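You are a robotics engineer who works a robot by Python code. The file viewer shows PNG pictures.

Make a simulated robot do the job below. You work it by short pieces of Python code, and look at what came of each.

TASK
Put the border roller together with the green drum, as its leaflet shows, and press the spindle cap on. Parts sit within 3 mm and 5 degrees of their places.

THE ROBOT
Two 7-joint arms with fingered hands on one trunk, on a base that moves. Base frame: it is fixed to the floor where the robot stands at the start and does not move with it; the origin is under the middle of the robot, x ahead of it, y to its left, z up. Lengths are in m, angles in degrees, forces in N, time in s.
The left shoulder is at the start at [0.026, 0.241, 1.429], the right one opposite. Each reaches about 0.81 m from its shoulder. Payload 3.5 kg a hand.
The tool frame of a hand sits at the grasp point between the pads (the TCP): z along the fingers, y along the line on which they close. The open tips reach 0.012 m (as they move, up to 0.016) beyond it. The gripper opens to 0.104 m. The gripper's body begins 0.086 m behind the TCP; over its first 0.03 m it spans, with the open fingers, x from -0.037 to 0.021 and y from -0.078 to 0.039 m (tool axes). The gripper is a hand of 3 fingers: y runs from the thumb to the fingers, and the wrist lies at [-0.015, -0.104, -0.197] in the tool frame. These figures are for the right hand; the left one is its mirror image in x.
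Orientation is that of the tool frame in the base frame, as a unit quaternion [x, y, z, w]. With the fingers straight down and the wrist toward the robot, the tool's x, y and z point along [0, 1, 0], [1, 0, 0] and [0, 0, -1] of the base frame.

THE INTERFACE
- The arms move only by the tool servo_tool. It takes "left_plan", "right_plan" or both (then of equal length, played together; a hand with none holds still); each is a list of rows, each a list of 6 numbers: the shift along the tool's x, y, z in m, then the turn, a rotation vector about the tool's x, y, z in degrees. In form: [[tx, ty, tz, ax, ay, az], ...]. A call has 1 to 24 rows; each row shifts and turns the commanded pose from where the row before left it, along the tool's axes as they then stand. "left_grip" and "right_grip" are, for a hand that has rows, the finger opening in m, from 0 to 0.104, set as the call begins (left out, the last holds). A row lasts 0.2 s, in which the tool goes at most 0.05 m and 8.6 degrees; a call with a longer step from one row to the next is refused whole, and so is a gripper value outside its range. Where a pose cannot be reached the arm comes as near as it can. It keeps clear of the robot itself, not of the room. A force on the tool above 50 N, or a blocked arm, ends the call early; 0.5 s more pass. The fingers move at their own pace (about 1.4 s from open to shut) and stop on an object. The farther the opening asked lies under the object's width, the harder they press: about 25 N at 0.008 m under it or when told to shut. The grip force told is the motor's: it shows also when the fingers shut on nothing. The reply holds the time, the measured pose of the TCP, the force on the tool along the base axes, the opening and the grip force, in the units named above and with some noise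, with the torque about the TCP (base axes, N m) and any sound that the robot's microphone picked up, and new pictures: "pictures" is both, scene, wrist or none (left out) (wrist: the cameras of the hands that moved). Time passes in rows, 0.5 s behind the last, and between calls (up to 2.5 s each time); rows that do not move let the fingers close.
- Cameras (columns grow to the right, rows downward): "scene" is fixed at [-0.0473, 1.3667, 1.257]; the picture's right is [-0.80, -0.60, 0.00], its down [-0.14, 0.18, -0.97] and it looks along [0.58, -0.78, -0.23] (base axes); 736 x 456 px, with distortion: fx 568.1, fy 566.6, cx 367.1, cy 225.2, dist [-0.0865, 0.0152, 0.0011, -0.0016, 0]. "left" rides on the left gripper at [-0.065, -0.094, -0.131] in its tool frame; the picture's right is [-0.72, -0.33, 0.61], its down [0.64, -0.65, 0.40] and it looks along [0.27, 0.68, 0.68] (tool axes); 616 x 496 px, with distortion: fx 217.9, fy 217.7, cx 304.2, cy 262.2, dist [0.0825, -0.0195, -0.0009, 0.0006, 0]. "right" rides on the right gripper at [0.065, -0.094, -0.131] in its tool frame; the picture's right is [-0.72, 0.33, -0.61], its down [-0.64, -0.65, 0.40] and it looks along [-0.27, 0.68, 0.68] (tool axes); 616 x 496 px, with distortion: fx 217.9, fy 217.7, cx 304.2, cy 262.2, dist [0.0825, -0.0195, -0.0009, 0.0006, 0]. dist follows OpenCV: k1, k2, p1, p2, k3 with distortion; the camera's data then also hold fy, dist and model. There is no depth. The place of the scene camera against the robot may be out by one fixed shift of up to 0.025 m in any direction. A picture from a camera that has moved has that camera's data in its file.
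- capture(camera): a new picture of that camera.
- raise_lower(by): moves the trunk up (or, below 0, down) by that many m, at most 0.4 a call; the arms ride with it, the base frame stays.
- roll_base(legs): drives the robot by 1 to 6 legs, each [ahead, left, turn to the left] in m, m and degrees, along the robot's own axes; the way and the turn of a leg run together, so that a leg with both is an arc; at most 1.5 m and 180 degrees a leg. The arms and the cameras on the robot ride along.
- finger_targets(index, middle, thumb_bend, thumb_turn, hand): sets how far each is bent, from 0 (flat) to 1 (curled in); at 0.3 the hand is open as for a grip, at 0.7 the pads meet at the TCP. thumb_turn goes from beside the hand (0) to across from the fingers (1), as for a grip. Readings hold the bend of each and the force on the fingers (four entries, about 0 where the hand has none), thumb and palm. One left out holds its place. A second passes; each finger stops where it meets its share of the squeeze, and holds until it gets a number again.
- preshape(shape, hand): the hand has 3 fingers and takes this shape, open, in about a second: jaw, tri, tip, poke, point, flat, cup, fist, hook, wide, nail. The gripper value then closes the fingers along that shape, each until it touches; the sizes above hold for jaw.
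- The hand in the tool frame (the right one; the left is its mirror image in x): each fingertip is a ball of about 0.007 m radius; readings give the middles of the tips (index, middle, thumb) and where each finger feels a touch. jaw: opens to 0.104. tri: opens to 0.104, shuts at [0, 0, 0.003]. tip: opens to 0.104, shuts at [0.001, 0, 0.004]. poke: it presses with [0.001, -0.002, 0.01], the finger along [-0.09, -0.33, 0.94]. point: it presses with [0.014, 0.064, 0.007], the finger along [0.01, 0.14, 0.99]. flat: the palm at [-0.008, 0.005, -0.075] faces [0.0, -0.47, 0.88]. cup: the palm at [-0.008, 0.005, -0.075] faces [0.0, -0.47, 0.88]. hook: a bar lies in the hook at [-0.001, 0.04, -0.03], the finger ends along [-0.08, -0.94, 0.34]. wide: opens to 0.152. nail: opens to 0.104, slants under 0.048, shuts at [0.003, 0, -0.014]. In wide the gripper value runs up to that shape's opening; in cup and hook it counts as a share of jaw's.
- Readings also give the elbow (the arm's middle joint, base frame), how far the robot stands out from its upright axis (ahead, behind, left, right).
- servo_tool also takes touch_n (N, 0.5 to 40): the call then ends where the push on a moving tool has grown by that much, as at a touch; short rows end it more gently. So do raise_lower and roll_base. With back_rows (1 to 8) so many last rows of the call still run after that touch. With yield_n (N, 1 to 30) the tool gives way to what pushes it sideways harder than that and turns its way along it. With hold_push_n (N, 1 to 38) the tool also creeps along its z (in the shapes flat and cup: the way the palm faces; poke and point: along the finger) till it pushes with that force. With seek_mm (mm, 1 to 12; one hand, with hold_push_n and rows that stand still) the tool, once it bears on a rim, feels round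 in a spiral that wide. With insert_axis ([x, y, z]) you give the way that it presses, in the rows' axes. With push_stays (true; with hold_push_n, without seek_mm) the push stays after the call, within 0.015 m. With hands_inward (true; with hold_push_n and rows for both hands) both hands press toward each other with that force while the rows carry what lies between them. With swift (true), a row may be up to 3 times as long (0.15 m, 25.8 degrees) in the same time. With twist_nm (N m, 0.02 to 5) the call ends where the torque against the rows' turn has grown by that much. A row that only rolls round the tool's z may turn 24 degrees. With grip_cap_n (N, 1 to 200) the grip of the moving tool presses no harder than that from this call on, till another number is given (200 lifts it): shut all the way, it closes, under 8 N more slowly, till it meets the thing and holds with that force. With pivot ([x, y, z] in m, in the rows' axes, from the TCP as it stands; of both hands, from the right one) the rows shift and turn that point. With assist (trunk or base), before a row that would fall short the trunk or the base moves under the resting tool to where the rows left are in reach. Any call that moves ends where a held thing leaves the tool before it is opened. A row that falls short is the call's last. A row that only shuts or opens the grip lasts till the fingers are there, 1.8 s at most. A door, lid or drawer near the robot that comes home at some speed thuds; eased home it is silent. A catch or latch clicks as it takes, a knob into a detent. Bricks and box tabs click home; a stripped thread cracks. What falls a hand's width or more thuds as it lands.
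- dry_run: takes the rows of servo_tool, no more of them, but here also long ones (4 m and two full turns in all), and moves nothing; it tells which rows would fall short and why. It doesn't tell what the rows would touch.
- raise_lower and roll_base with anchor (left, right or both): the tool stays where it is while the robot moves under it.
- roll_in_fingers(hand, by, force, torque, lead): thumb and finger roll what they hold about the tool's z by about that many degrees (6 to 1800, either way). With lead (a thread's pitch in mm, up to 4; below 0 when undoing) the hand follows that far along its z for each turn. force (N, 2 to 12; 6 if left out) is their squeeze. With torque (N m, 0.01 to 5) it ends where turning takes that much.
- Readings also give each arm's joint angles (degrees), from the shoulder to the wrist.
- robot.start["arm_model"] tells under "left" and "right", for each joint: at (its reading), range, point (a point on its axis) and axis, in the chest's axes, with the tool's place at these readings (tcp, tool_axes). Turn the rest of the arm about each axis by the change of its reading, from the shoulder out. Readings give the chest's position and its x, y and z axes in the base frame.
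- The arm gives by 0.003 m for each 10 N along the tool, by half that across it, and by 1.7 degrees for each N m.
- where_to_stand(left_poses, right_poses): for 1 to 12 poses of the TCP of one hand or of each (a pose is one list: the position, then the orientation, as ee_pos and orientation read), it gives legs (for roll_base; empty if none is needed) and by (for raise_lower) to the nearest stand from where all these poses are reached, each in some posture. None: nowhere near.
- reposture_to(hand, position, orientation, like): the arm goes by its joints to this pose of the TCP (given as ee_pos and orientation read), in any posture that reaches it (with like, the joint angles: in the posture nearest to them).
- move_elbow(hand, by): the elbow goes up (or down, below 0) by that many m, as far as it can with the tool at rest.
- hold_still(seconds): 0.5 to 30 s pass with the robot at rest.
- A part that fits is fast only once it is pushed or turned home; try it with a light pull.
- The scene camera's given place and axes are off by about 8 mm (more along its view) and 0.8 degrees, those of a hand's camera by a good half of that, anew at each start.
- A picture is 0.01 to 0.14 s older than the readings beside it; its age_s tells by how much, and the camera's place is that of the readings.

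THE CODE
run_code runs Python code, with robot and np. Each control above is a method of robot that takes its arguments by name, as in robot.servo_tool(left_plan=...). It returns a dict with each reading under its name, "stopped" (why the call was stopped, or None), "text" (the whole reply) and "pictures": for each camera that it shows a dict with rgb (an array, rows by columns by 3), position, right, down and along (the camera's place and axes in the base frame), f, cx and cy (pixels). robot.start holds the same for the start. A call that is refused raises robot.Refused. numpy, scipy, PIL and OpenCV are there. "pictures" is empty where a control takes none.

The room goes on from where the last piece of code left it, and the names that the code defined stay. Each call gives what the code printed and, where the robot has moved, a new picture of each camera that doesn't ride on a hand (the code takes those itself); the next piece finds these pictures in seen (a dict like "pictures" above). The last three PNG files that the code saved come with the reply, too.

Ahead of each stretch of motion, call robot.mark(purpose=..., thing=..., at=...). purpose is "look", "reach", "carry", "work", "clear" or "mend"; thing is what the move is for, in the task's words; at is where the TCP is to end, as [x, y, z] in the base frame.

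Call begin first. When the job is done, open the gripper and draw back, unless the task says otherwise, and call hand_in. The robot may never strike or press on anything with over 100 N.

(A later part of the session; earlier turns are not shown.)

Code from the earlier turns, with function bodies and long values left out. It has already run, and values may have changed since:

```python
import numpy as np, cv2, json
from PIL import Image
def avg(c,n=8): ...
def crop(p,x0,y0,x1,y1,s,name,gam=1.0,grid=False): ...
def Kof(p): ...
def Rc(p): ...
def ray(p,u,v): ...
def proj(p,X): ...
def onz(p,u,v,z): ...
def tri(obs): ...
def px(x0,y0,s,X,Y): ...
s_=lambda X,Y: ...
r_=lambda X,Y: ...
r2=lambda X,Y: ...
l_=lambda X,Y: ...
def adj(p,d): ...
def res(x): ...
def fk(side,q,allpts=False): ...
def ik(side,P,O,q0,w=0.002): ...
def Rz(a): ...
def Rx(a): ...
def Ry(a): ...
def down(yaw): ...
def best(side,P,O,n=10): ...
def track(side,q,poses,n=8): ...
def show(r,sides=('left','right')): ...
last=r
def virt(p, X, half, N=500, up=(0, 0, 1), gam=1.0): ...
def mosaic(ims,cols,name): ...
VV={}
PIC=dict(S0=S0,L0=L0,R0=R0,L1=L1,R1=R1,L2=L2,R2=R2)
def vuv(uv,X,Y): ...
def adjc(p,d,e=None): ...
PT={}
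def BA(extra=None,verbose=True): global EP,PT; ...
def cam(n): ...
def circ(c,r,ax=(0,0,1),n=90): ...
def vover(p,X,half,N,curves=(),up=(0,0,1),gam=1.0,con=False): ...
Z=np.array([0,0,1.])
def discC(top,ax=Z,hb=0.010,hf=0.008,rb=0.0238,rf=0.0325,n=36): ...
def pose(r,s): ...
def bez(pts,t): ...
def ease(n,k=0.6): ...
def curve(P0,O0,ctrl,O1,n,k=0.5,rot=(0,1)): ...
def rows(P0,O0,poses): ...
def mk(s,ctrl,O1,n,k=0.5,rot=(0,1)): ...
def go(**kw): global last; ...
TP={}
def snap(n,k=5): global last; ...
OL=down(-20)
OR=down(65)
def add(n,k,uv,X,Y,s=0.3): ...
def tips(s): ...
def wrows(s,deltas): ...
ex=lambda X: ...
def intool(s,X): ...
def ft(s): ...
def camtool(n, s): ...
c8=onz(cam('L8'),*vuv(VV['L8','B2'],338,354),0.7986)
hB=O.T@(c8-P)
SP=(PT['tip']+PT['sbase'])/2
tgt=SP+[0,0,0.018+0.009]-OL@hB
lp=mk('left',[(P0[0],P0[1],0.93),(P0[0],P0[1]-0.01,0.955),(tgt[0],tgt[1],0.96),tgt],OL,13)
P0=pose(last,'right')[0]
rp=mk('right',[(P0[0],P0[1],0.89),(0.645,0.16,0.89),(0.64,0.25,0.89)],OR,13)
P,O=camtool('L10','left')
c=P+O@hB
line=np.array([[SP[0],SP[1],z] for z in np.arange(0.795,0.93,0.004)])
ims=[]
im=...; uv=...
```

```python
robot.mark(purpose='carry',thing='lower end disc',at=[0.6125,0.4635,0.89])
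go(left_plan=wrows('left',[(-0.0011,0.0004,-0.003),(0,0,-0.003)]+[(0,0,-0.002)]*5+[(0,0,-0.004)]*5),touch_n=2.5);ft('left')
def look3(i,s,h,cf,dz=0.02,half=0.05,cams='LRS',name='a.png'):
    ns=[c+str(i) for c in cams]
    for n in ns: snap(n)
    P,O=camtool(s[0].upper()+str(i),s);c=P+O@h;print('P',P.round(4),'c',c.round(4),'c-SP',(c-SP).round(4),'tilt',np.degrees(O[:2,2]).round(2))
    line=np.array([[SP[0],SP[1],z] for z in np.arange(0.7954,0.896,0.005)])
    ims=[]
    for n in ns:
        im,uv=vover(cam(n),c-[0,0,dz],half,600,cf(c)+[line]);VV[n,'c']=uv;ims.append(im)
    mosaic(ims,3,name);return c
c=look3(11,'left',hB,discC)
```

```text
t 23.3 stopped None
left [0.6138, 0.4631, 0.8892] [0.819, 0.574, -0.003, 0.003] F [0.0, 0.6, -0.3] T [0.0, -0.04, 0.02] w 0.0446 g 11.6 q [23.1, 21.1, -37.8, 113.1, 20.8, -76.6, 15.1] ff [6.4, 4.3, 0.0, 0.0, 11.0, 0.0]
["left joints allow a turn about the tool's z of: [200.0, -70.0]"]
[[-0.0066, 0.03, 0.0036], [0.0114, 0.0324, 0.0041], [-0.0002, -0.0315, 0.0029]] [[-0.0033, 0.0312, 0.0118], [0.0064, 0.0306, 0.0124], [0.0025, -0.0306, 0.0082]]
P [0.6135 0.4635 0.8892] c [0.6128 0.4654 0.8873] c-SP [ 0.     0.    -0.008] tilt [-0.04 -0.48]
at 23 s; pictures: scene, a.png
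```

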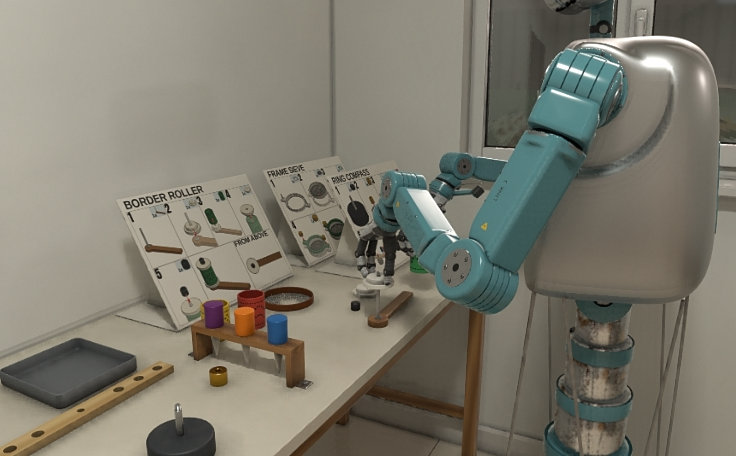

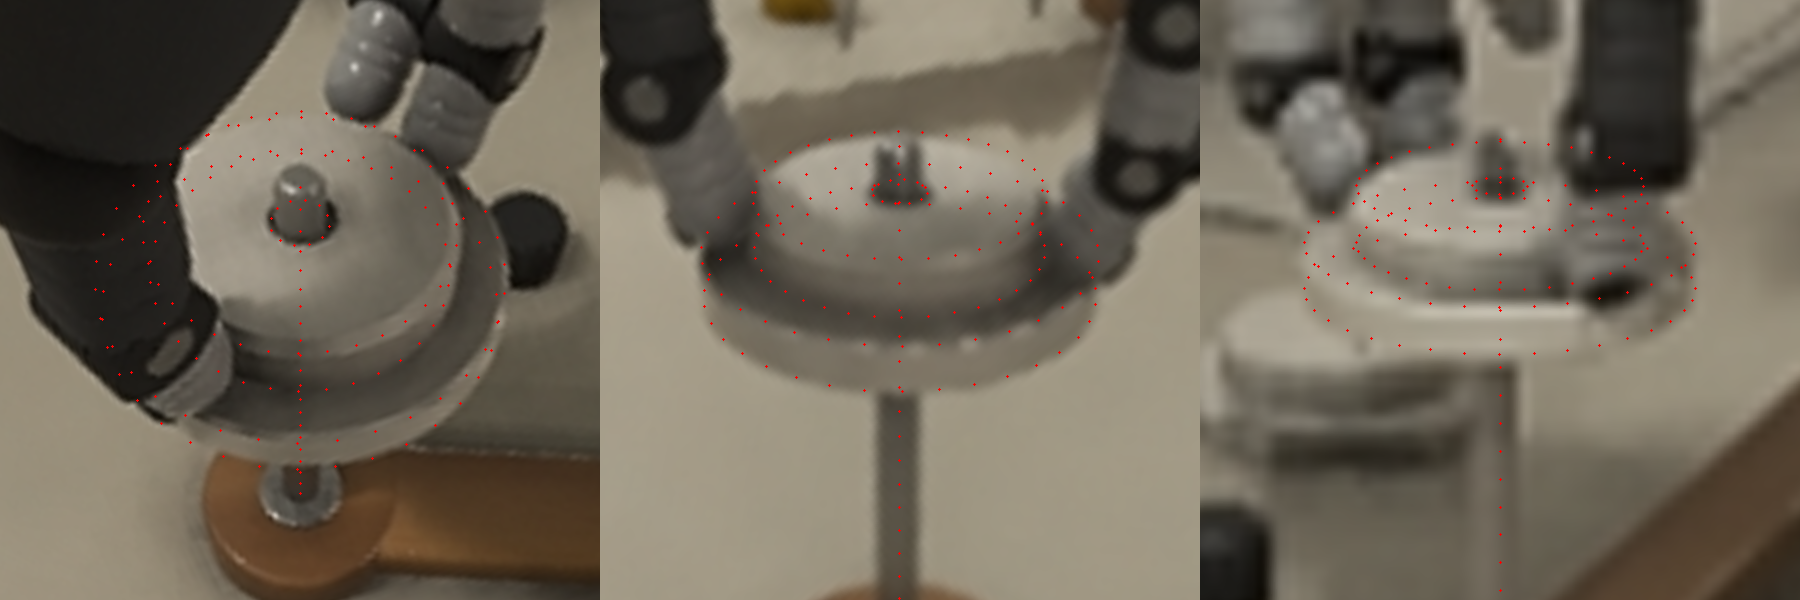

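```python
robot.mark(purpose='carry',thing='lower end disc',at=[0.613,0.4635,0.815])
go(left_plan=wrows('left',[(0,0,-0.005)]*12+[(0,0,-0.003)]*2),touch_n=2.5);ft('left')
c=look3(12,'left',hB,discC,dz=-0.03,half=0.075)
```

```text
t 26.4 stopped None
left [0.6114, 0.4646, 0.8237] [0.819, 0.574, -0.003, 0.003] F [-0.2, 0.0, -0.4] T [-0.02, 0.01, -0.02] w 0.0446 g 11.6 q [19.0, 20.5, -39.6, 103.7, 17.7, -64.6, 13.1] ff [6.5, 4.1, 0.1, 0.0, 10.9, 0.0]
["left joints allow a turn about the tool's z of: [180.0, -60.0]"]
[[-0.0066, 0.03, 0.0036], [0.0114, 0.0324, 0.0041], [-0.0002, -0.0315, 0.0029]] [[-0.0026, 0.032, 0.0123], [0.0068, 0.0308, 0.0121], [0.0031, -0.0301, 0.0078]]
P [0.6119 0.4645 0.823 ] c [0.6112 0.4664 0.8212] c-SP [-0.0016  0.001  -0.0742] tilt [-0.1  -0.42]
at 26 s; pictures: scene, a.png
```

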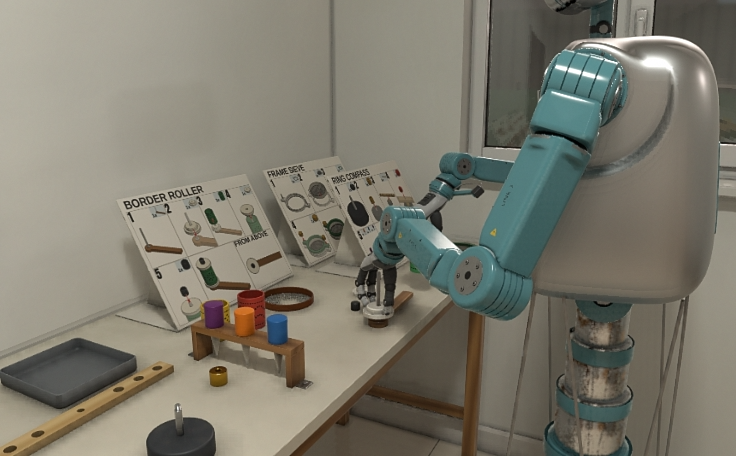

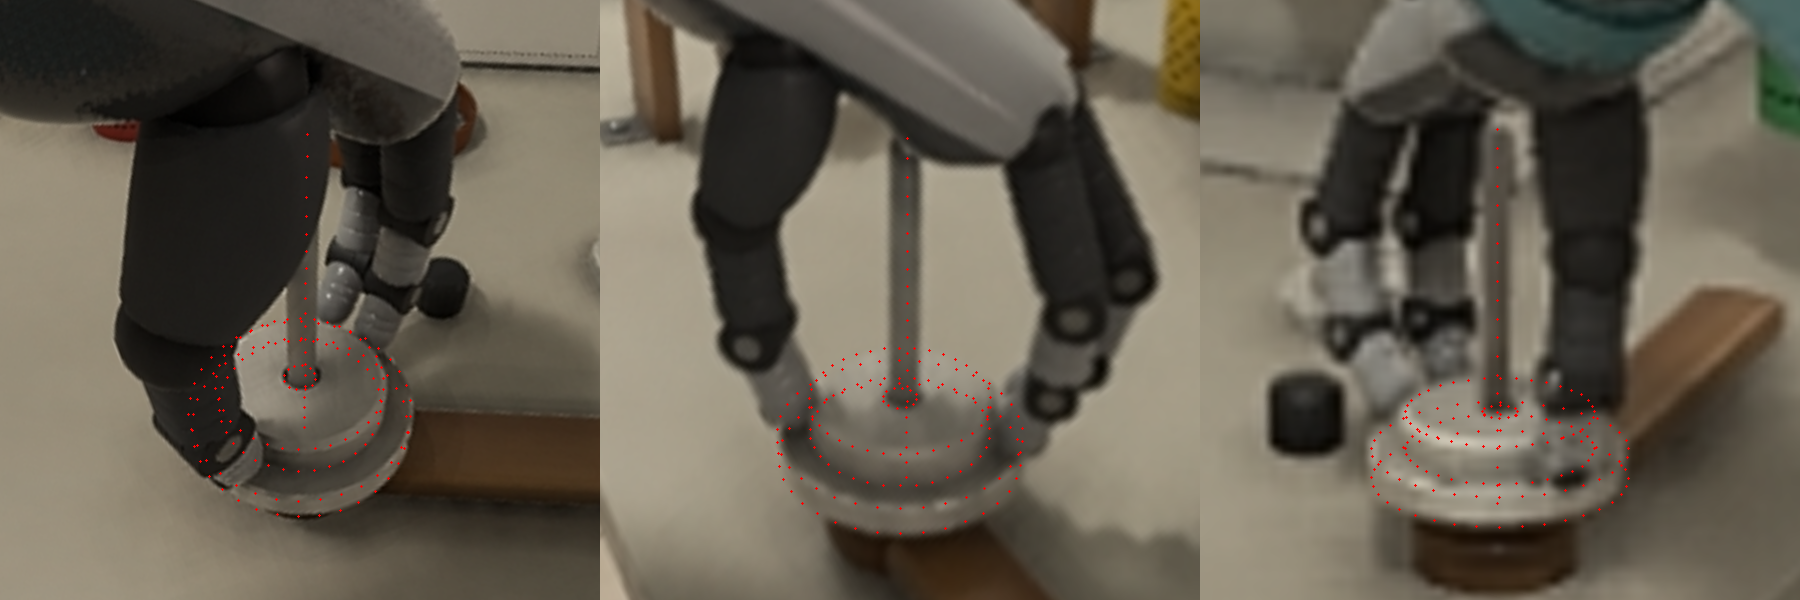

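```python
go(left_plan=wrows('left',[(0,0,-0.0015)]*2+[(0,0,-0.001)]*7),touch_n=1.5);ft('left')
c=look3(13,'left',hB,discC,dz=-0.03,half=0.075)
```

```text
t 28.4 stopped stopped in row 8 (left hand): the force on the tool changed by as much as was asked; the commanded pose now lies on the row's line, as far along as the tool got
left [0.612, 0.4621, 0.8171] [0.819, 0.574, -0.003, 0.003] F [0.2, -0.1, 0.5] T [0.02, -0.02, 0.01] w 0.0446 g 11.7 q [18.7, 20.2, -39.8, 102.3, 17.3, -63.2, 12.9] ff [6.4, 4.2, 0.1, 0.0, 10.9, 0.1]
["left joints allow a turn about the tool's z of: [180.0, -50.0]", "stopped in row 8 (left hand): the force on the tool changed by as much as was asked; the commanded pose now lies on the row's line, as far along as the tool got"]
[[-0.0066, 0.03, 0.0036], [0.0114, 0.0324, 0.0041], [-0.0002, -0.0315, 0.0029]] [[-0.0025, 0.0322, 0.0122], [0.0073, 0.0314, 0.012], [0.0033, -0.0302, 0.0077]]
P [0.6126 0.4627 0.8169] c [0.6119 0.4646 0.8151] c-SP [-0.001  -0.0007 -0.0803] tilt [-0.03 -0.42]
at 28 s; pictures: scene, a.png
```

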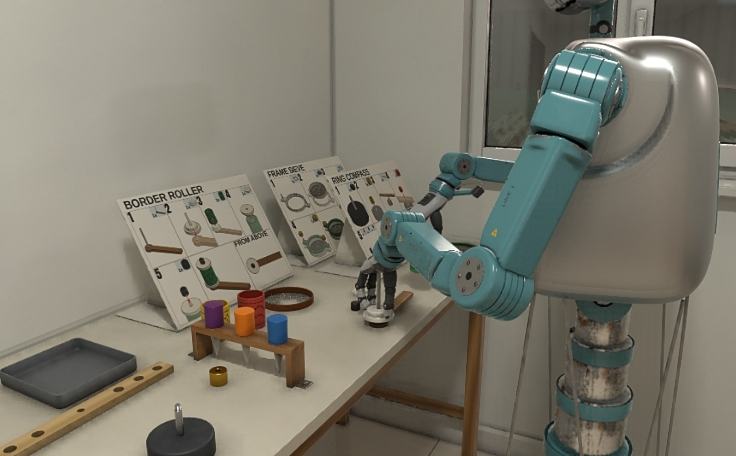

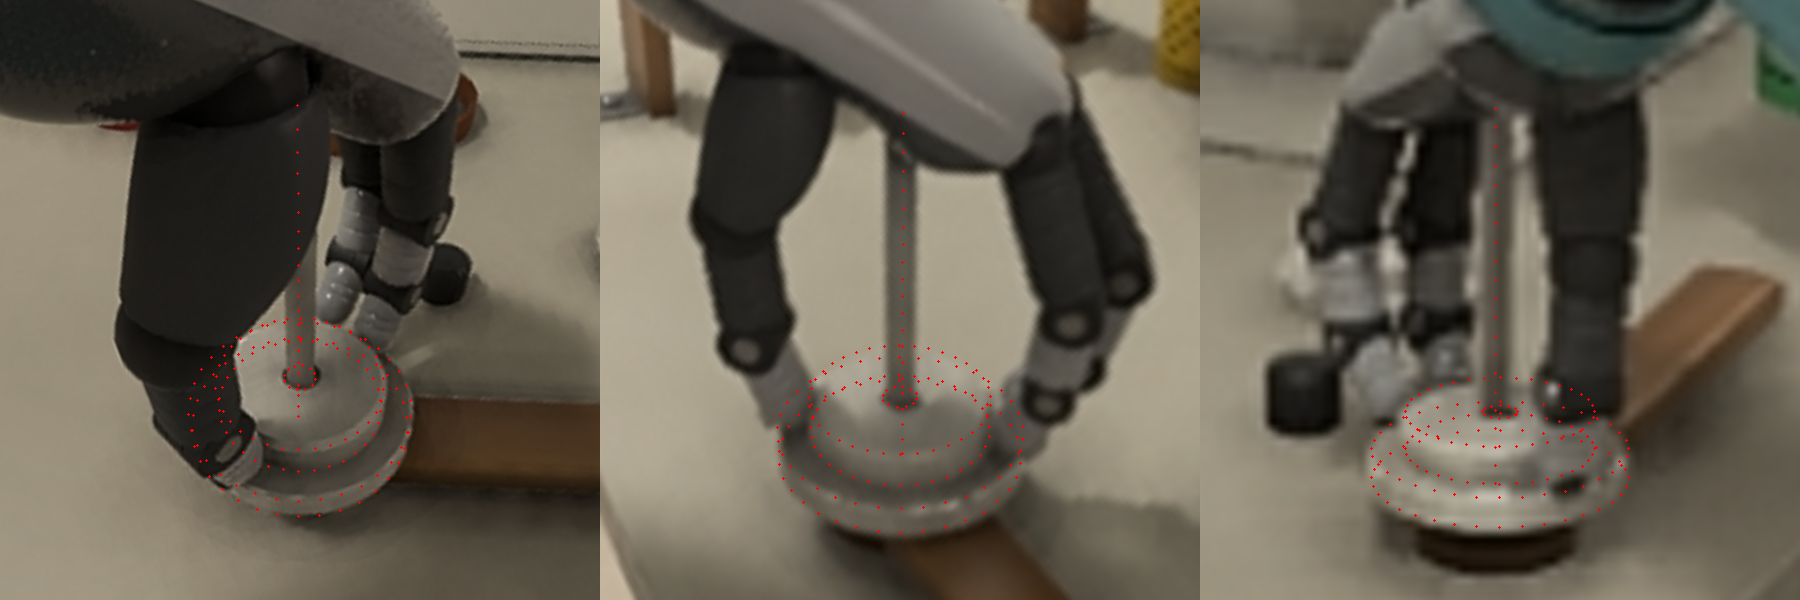

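```python
def drumC(top,ax=Z,n=36,ro=0.0275,ri=0.0245,h=0.069):
    ax=np.array(ax);return [circ(top,ro,ax,n),circ(top,ri,ax,n),circ(top-h*ax,ro,ax,n)]
hD=np.array([-0.0016,0,-0.020])
P,O=camtool('R13','right');c=P+O@hD;print(P,c)
ims=[vover(cam(n),c-[0,0,0.03],0.06,600,drumC(c,-O[:,2]))[0] for n in('R13','L10','L13')]
mosaic(ims,3,'a.png')
```

```text
[0.64013513 0.24731631 0.88840147] [0.6415132  0.24665992 0.90840722]
at 28 s; pictures: a.png
```

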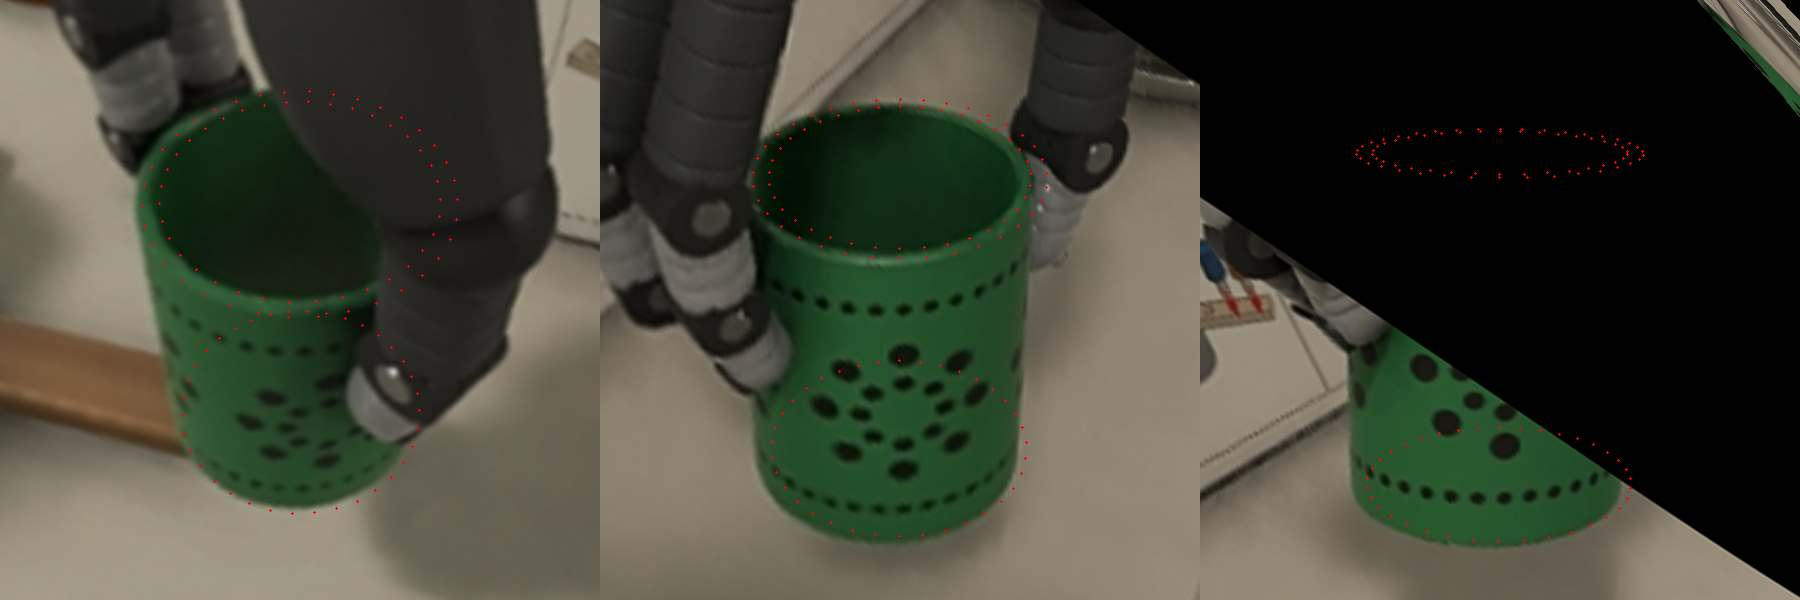

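```python
OLw=down(-50)
robot.mark(purpose='clear',thing='lower end disc',at=[0.585,0.665,0.93])
go(left_plan=[[0]*6]*2,left_grip=0.07)
hD=np.array([-0.002,0.001,-0.0205])
P0=pose(last,'left')[0]
lp=mk('left',[P0+[0,0,0.07],P0+[0.012,0.05,0.13],(0.585,0.665,0.93)],OLw,11,rot=(0.3,1))+[[0]*6]*3
tg=np.array([SP[0]-0.001,SP[1],0.0])-OR@hD*[1,1,0];tg[2]=0.965
P0=pose(last,'right')[0]
rp=[[0]*6]*3+mk('right',[(0.635,0.29,0.98),(tg[0]+0.004,tg[1]-0.05,0.985),tg],OR,11)
robot.mark(purpose='carry',thing='green drum',at=tg.round(4).tolist())
print(robot.dry_run(left_plan=lp,right_plan=rp)['text'])
go(left_plan=lp,right_plan=rp,left_grip=0.088)
for n in('L14','R14','S14'): snap(n)
top=np.array([SP[0],SP[1],0.8126]);P,O=camtool('R14','right');c=P+O@hD;print(c)
ims=[]
for n in('L14','R14','S14'):
    im,uv=vover(cam(n),top,0.05,600,discC(top));VV[n,'d']=uv;ims.append(im)
for n in('L14','R14','S14'):
    im,uv=vover(cam(n),c-[0,0,0.05],0.06,600,drumC(c,-O[:,2])+[SP]);VV[n,'c']=uv;ims.append(im)
mosaic(ims,3,'a.png')
```

```text
t 29.6 stopped None
left [0.612, 0.4621, 0.8171] [0.819, 0.574, -0.003, 0.003] F [-0.7, 0.8, -0.1] T [0.03, 0.0, 0.01] w 0.071 g 0.1 q [18.8, 20.2, -39.8, 102.3, 17.3, -63.2, 12.9] ff [0.0, 0.0, 0.0, 0.1, 0.0, 0.0]
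["left joints allow a turn about the tool's z of: [180.0, -50.0]"]
every row is in reach
left fingertips at the last pose, as now bent (base frame): [[0.608, 0.63, 0.926], [0.621, 0.641, 0.926], [0.558, 0.699, 0.927]]
right fingertips at the last pose, as now bent (base frame): [[0.617, 0.495, 0.96], [0.633, 0.488, 0.96], [0.595, 0.435, 0.961]]
t 32.8 stopped None
left [0.5867, 0.6652, 0.9307] [0.939, 0.343, 0.001, -0.002] F [0.0, -0.3, -0.2] T [0.01, -0.03, -0.01] w 0.0884 g 0.0 q [26.0, 50.9, -21.6, 101.2, 77.9, -71.4, -39.7] ff [0.0, 0.0, 0.0, 0.1, 0.0, 0.0]
right [0.6106, 0.4642, 0.9655] [0.216, 0.976, -0.001, 0.001] F [-0.3, 0.3, 0.3] T [0.01, -0.01, 0.01] w 0.0482 g 10.7 q [49.7, 5.6, -57.6, 98.6, 35.3, -79.1, 13.3] ff [5.1, 4.7, 0.0, 0.1, 9.7, 0.0]
["left joints allow a turn about the tool's z of: [150.0, -150.0]", "right joints allow a turn about the tool's z of: [70.0, -100.0]"]
[0.61243921 0.46422097 0.98729309]
at 33 s; pictures: scene, a.png
```

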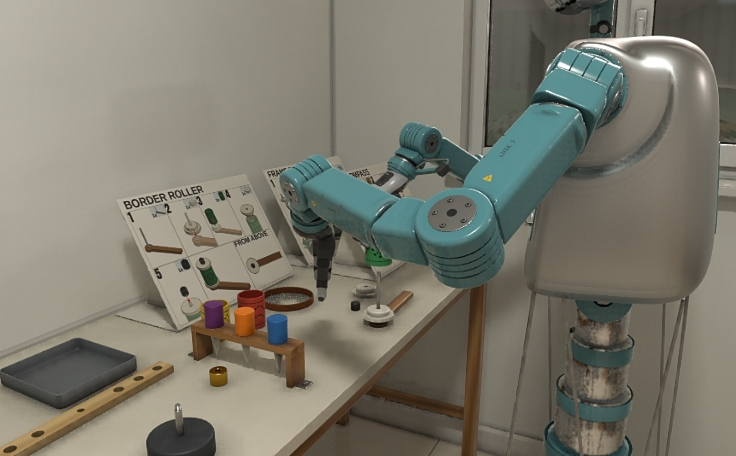

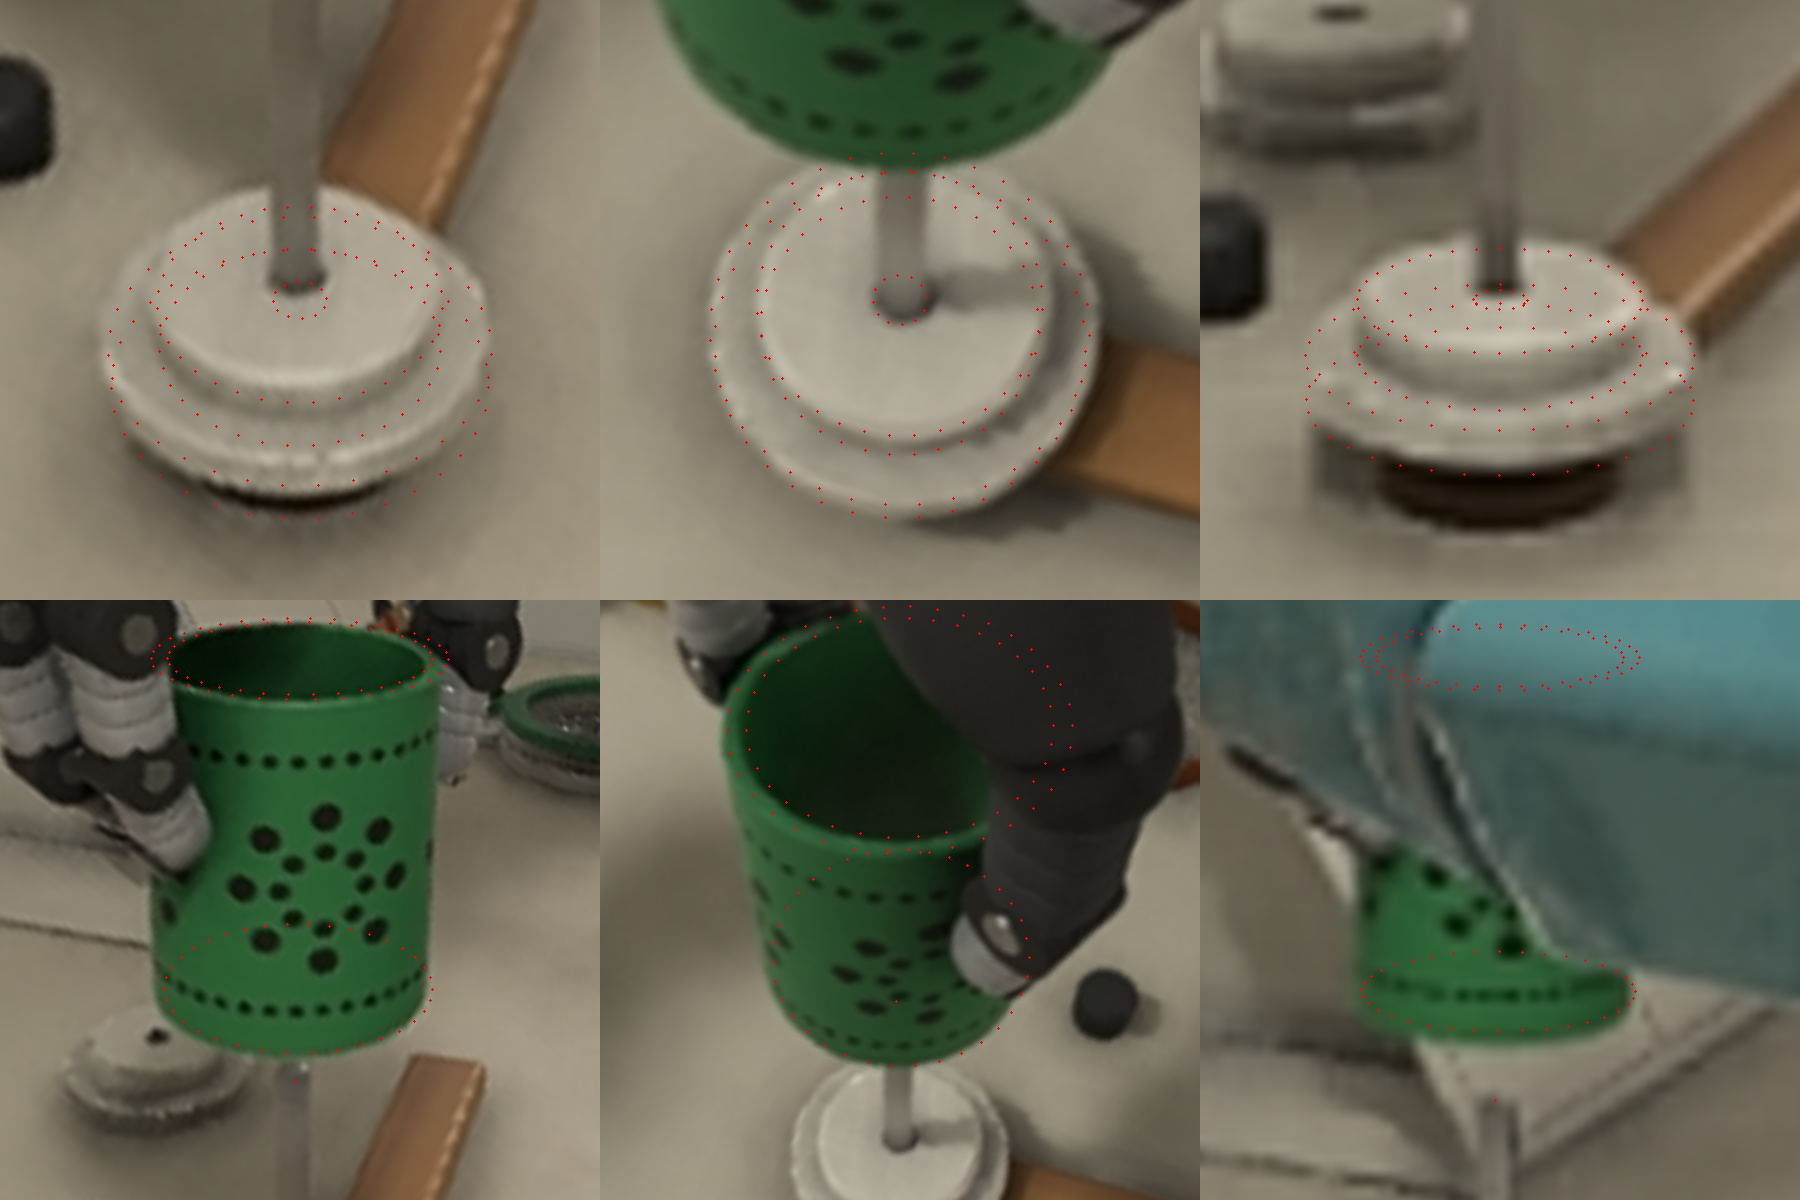

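```python
robot.mark(purpose='carry',thing='green drum',at=[0.611,0.465,0.855])
P0,O0=pose(last,'right');O1=O0@Rx(1.3)
go(right_plan=mk('right',[P0+O0@[0,0.0007,0]+[0,0,-0.096]],O1,7))
for n in('L15','R15','S15'): snap(n)
axD=Rx(-1.3)@[0,0,-1.];hDb=np.array([-0.002,0.002,0.0492])
top=np.array([SP[0],SP[1],0.8146]);P,O=camtool('R15','right');cb=P+O@hDb;print(cb,O@axD)
ims=[]
for n in('L15','R15','S15'):
    im,uv=vover(cam(n),top+[0,0,0.015],0.05,600,discC(top)[2:3]+drumC(cb+0.069*O@axD,O@axD));VV[n,'d']=uv;ims.append(im)
mosaic(ims,3,'a.png')
```

```text
t 34.7 stopped None
right [0.6105, 0.4664, 0.8689] [0.217, 0.976, -0.011, -0.002] F [-0.7, 0.4, 0.0] T [-0.02, 0.0, -0.02] w 0.0482 g 10.2 q [42.8, 5.2, -61.7, 86.9, 30.9, -65.5, 8.6] ff [5.1, 4.7, 0.1, 0.1, 9.7, 0.0]
["right joints allow a turn about the tool's z of: [60.0, -80.0]"]
[0.61244896 0.46566713 0.81930018] [-1.86617911e-03 -6.87205523e-04  9.99998023e-01]
at 35 s; pictures: scene, a.png
```

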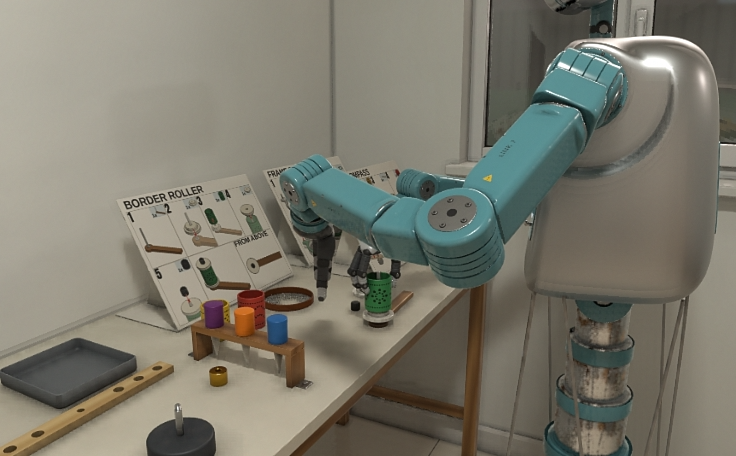

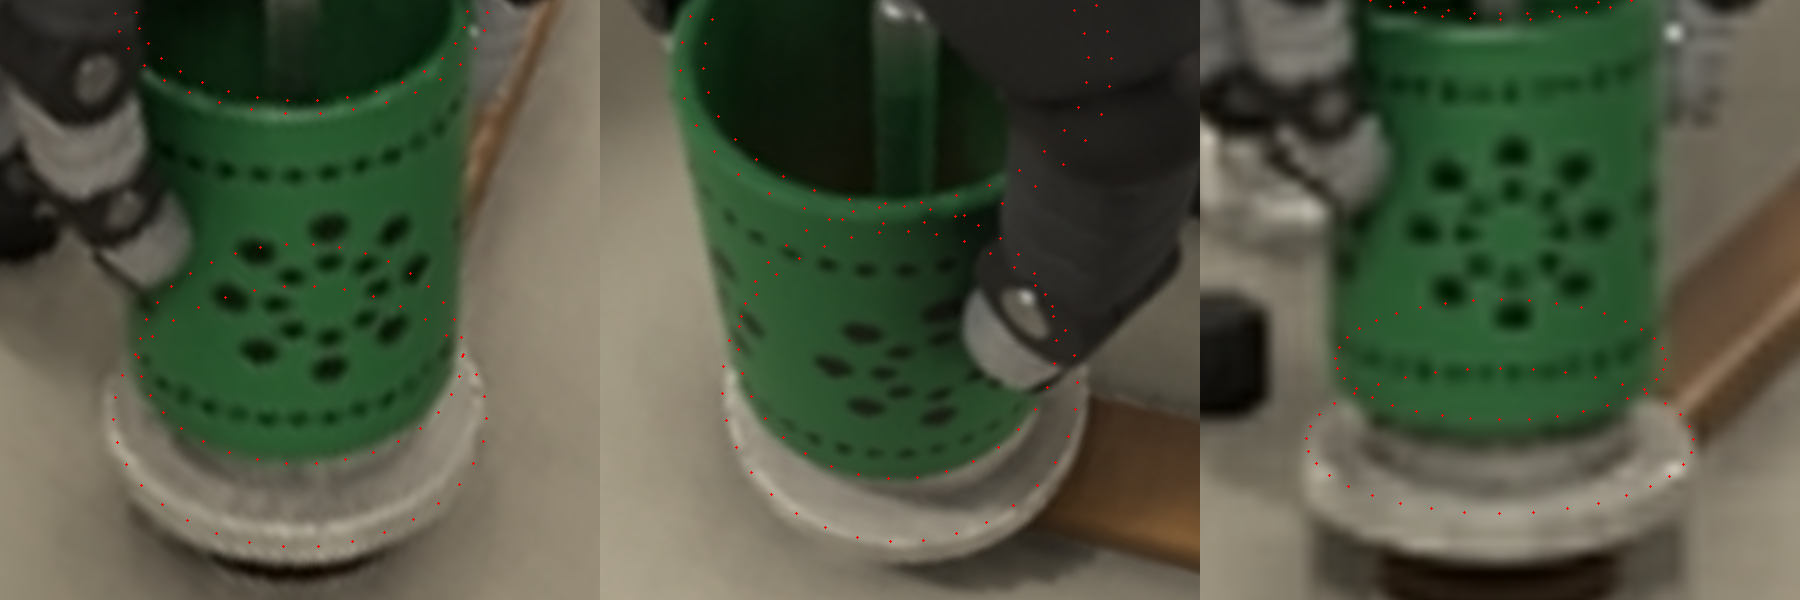

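```python
go(right_plan=wrows('right',[(0.0003,-0.0012,-0.001)]+[(0,0,-0.0015)]*11),touch_n=3);ft('right')
for n in('L16','R16','S16'): snap(n)
P,O=camtool('R16','right');cb=P+O@hDb;print(cb,O@axD)
ims=[]
for n in('L16','R16','S16'):
    im,uv=vover(cam(n),top+[0,0,0.015],0.05,600,discC(top)[2:3]+drumC(cb+0.069*O@axD,O@axD));VV[n,'d']=uv;ims.append(im)
mosaic(ims,3,'a.png')
```

```text
t 37.8 stopped stopped in row 12 (right hand): the force on the tool changed by as much as was asked; the commanded pose now lies on the row's line, as far along as the tool got
right [0.611, 0.4646, 0.855] [0.217, 0.976, -0.011, -0.002] F [-0.5, -0.8, 1.2] T [-0.02, 0.01, -0.02] w 0.0482 g 10.0 q [41.9, 5.3, -62.0, 85.3, 30.4, -63.4, 7.9] ff [5.1, 5.0, 0.0, 0.1, 10.2, 0.1]
["right joints allow a turn about the tool's z of: [50.0, -70.0]", "stopped in row 12 (right hand): the force on the tool changed by as much as was asked; the commanded pose now lies on the row's line, as far along as the tool got"]
[[0.0063, 0.0311, 0.0044], [-0.0111, 0.0312, 0.0029], [0.0019, -0.033, 0.0036]] [[0.0047, 0.0262, 0.0044], [-0.0103, 0.026, 0.0038], [0.0, -0.028, 0.0029]]
[0.61294814 0.46363209 0.80605546] [ 2.65821349e-05 -1.46913870e-03  9.99998920e-01]
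at 38 s; pictures: scene, a.png
```

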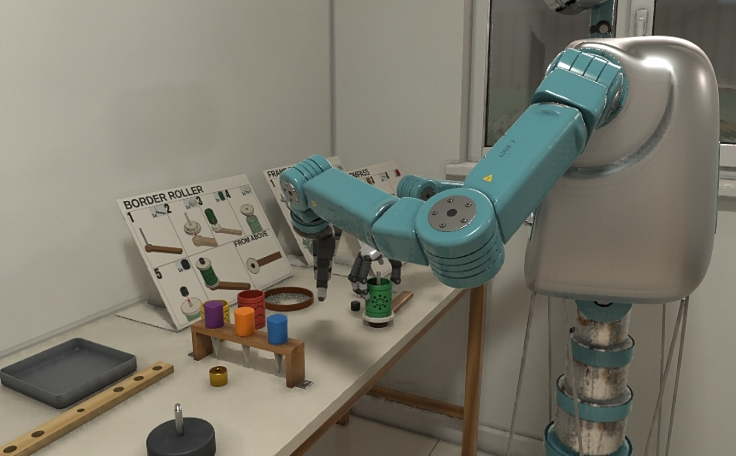

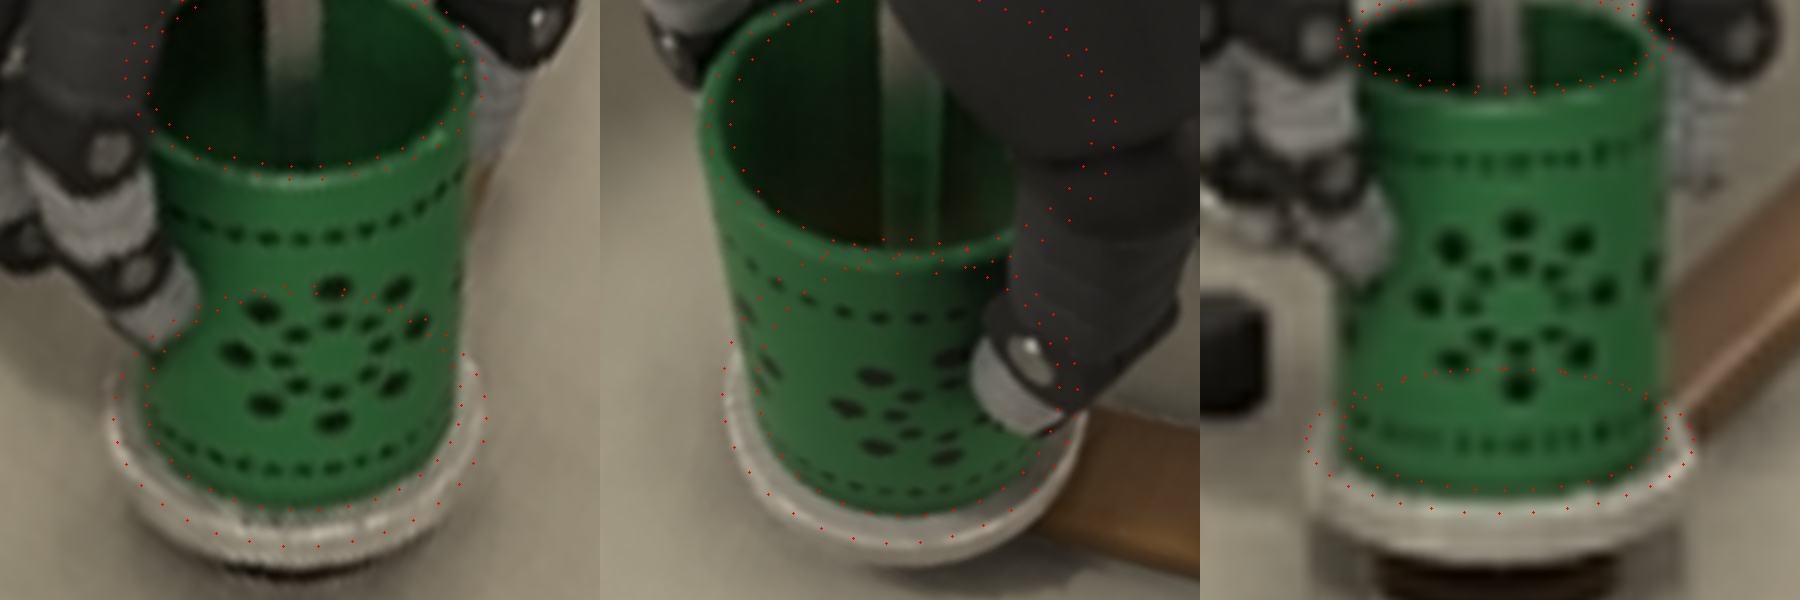

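```python
A=PT['A'];OA=down(40)
robot.mark(purpose='reach',thing='upper end disc',at=(A+[0,0,0.03]).round(4).tolist())
P0,O0=pose(last,'right')
rp=[[0]*6]*2+mk('right',[P0+[0.01,-0.005,0.06],(0.70,0.42,0.935),A+[0,0,0.09],A+[0,0,0.03]],OA,12,rot=(0.35,1))
print(robot.dry_run(right_plan=rp)['text'])
go(right_plan=rp,right_grip=0.078)
for n in('L17','R17','S17'): snap(n)
ims=[]
for n in('L17','R17','S17'):
    im,uv=vover(cam(n),A,0.05,600,discC(A));VV[n,'A']=uv;ims.append(im)
for n in('L17','R17','S17'):
    im,uv=vover(cam(n),top+[0,0,0.03],0.07,600,[SP]);VV[n,'d']=uv;ims.append(im)
mosaic(ims,3,'a.png')
```

```text
every row is in reach
right fingertips at the last pose, as now bent (base frame): [[0.766, 0.359, 0.823], [0.777, 0.346, 0.824], [0.72, 0.314, 0.824]]
t 42.1 stopped None
right [0.7447, 0.3351, 0.8265] [0.422, 0.907, -0.002, 0.0] F [1.4, -0.2, 0.0] T [0.01, 0.01, -0.03] w 0.0792 g 0.0 q [40.8, 15.6, -49.3, 76.5, 28.2, -55.8, 13.2] ff [0.0, 0.0, 0.0, 0.0, 0.0, 0.1]
["right joints allow a turn about the tool's z of: [100.0, -60.0]"]
at 42 s; pictures: scene, a.png
```

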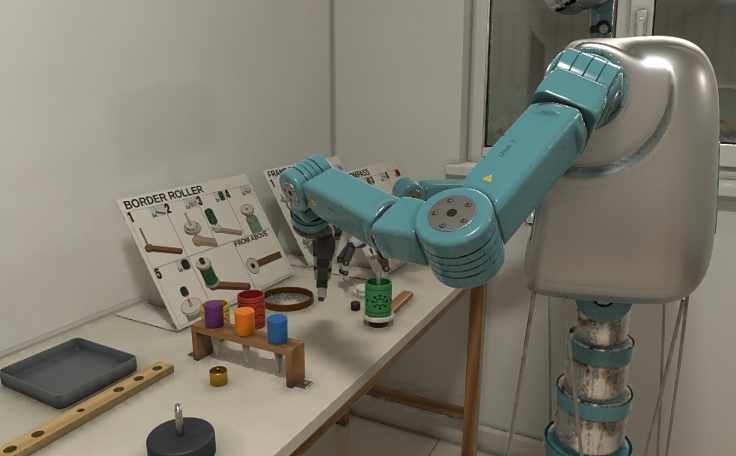

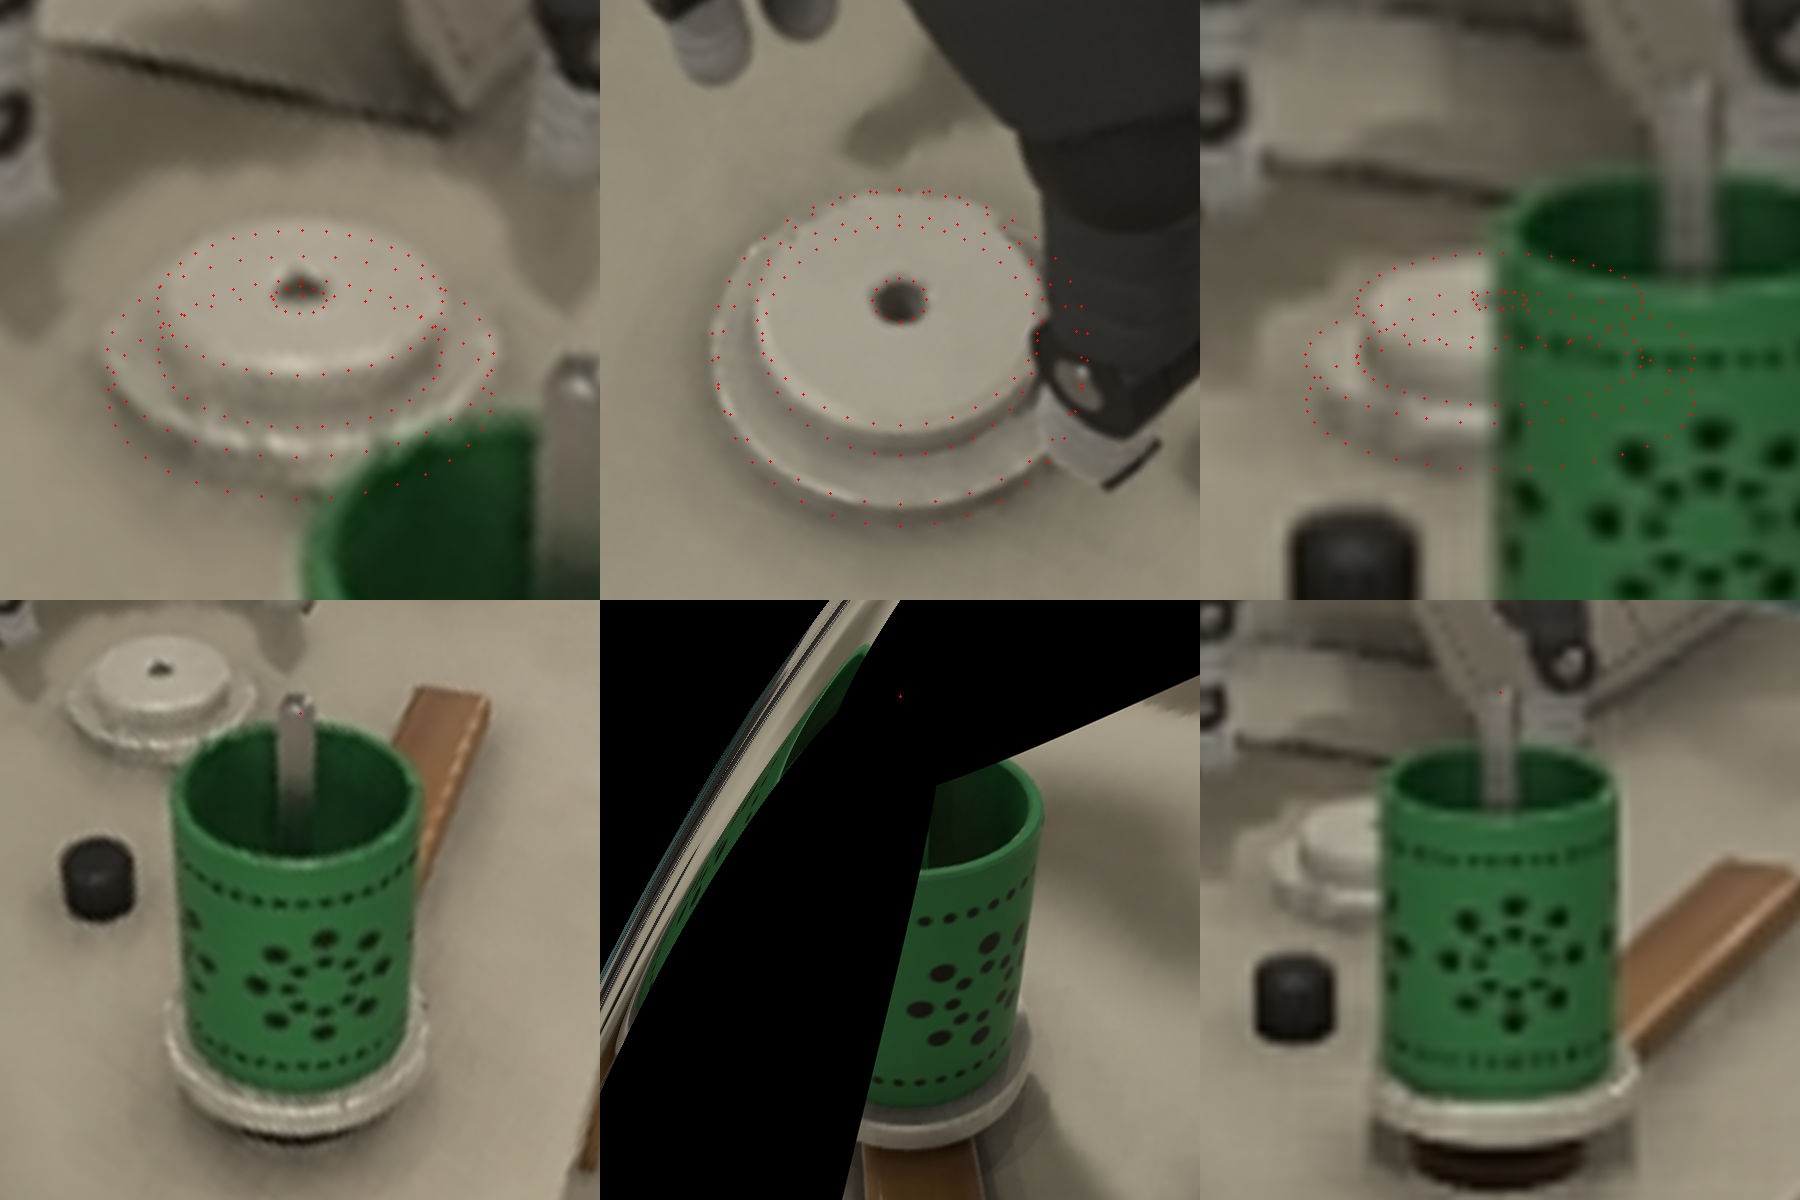

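```python
P,O=camtool('R17','right');P=(P+pose(last,'right')[0])/2
d=A+OA@[0.0013,0,0]-P;print(d)
robot.mark(purpose='reach',thing='upper end disc',at=(A+[0,0,0.001]).round(4).tolist())
go(right_plan=wrows('right',[(d[0]/2,d[1]/2,-0.005),(d[0]/2,d[1]/2,-0.005),(0,0,-0.005),(0,0,-0.005),(0,0,-0.003)]+[(0,0,-0.001)]*9),right_grip=0.057,touch_n=2.0);ft('right')
snap('R18');P,O=camtool('R18','right');print(P,O.T@(A-P))
im,uv=vover(cam('R18'),A,0.05,700,discC(A)+[tips('right')]);VV['R18','A']=uv
mosaic([im],1,'a.png')
```

```text
[-0.00054368  0.00113471 -0.02749195]
t 45.3 stopped stopped in row 13 (right hand): the force on the tool changed by as much as was asked; the commanded pose now lies on the row's line, as far along as the tool got
right [0.7448, 0.3347, 0.7972] [0.422, 0.907, -0.002, 0.001] F [-0.6, 0.3, 1.1] T [0.0, 0.0, 0.0] w 0.0565 g 0.1 q [39.7, 14.0, -49.9, 71.1, 27.3, -50.8, 11.9] ff [0.1, 0.0, 0.0, 0.1, 0.4, 0.0]
["right joints allow a turn about the tool's z of: [90.0, -60.0]", "stopped in row 13 (right hand): the force on the tool changed by as much as was asked; the commanded pose now lies on the row's line, as far along as the tool got"]
[[0.0059, 0.0351, 0.0036], [-0.0113, 0.0358, 0.0039], [0.0003, -0.0374, 0.0019]] [None, None, [-0.0003, -0.0342, 0.0087]]
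[0.74488753 0.33349252 0.79783678] [-4.29588511e-06  1.86156945e-03 -7.31916840e-04]
at 45 s; pictures: scene, a.png
```

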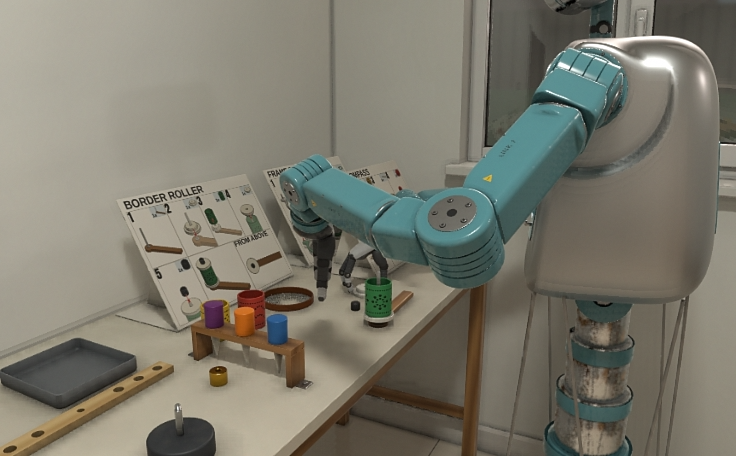

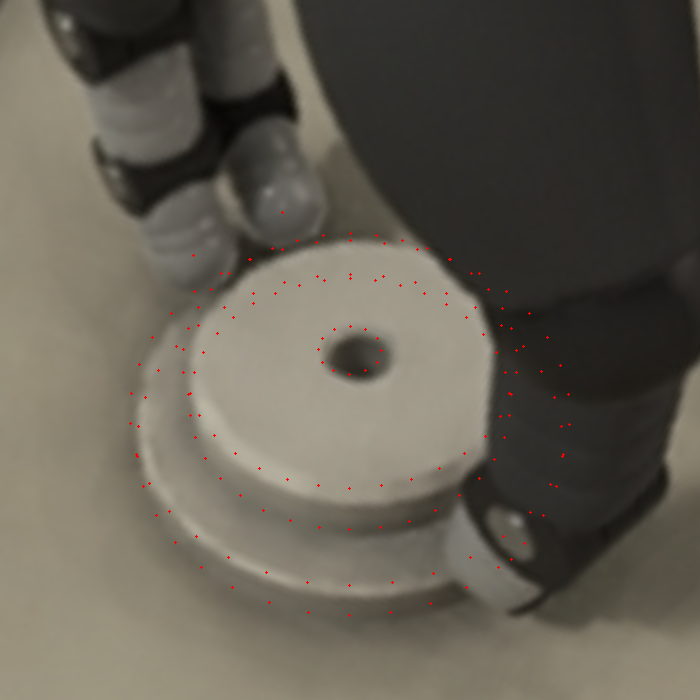

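```python
go(right_plan=[[0,0,-0.0005,0,0,0]]+[[0]*6]*3,right_grip=0.034,grip_cap_n=12);ft('right')
snap('R19');P,O=camtool('R19','right');print(P,O.T@(A-P))
im,uv=vover(cam('R19'),A,0.05,700,discC(A)+[tips('right')]);VV['R19','A']=uv
mosaic([im],1,'a.png')
```

```text
t 46.6 stopped None
right [0.7454, 0.336, 0.8004] [0.422, 0.907, 0.0, 0.0] F [-0.4, -0.1, 3.3] T [0.08, -0.06, -0.01] w 0.0462 g 11.7 q [39.7, 14.0, -49.8, 71.2, 27.3, -50.8, 11.9] ff [6.9, 4.1, 0.1, 0.1, 9.7, 0.1]
["right joints allow a turn about the tool's z of: [90.0, -60.0]"]
[[0.006, 0.0296, 0.0044], [-0.0126, 0.0316, 0.0038], [-0.0007, -0.0309, 0.0031]] [[0.0031, 0.032, 0.0108], [-0.0075, 0.0311, 0.0123], [-0.0024, -0.0302, 0.0084]]
[0.74484882 0.33550077 0.80068415] [-0.00156217  0.00059656  0.00212255]
at 47 s; pictures: scene, a.png
```

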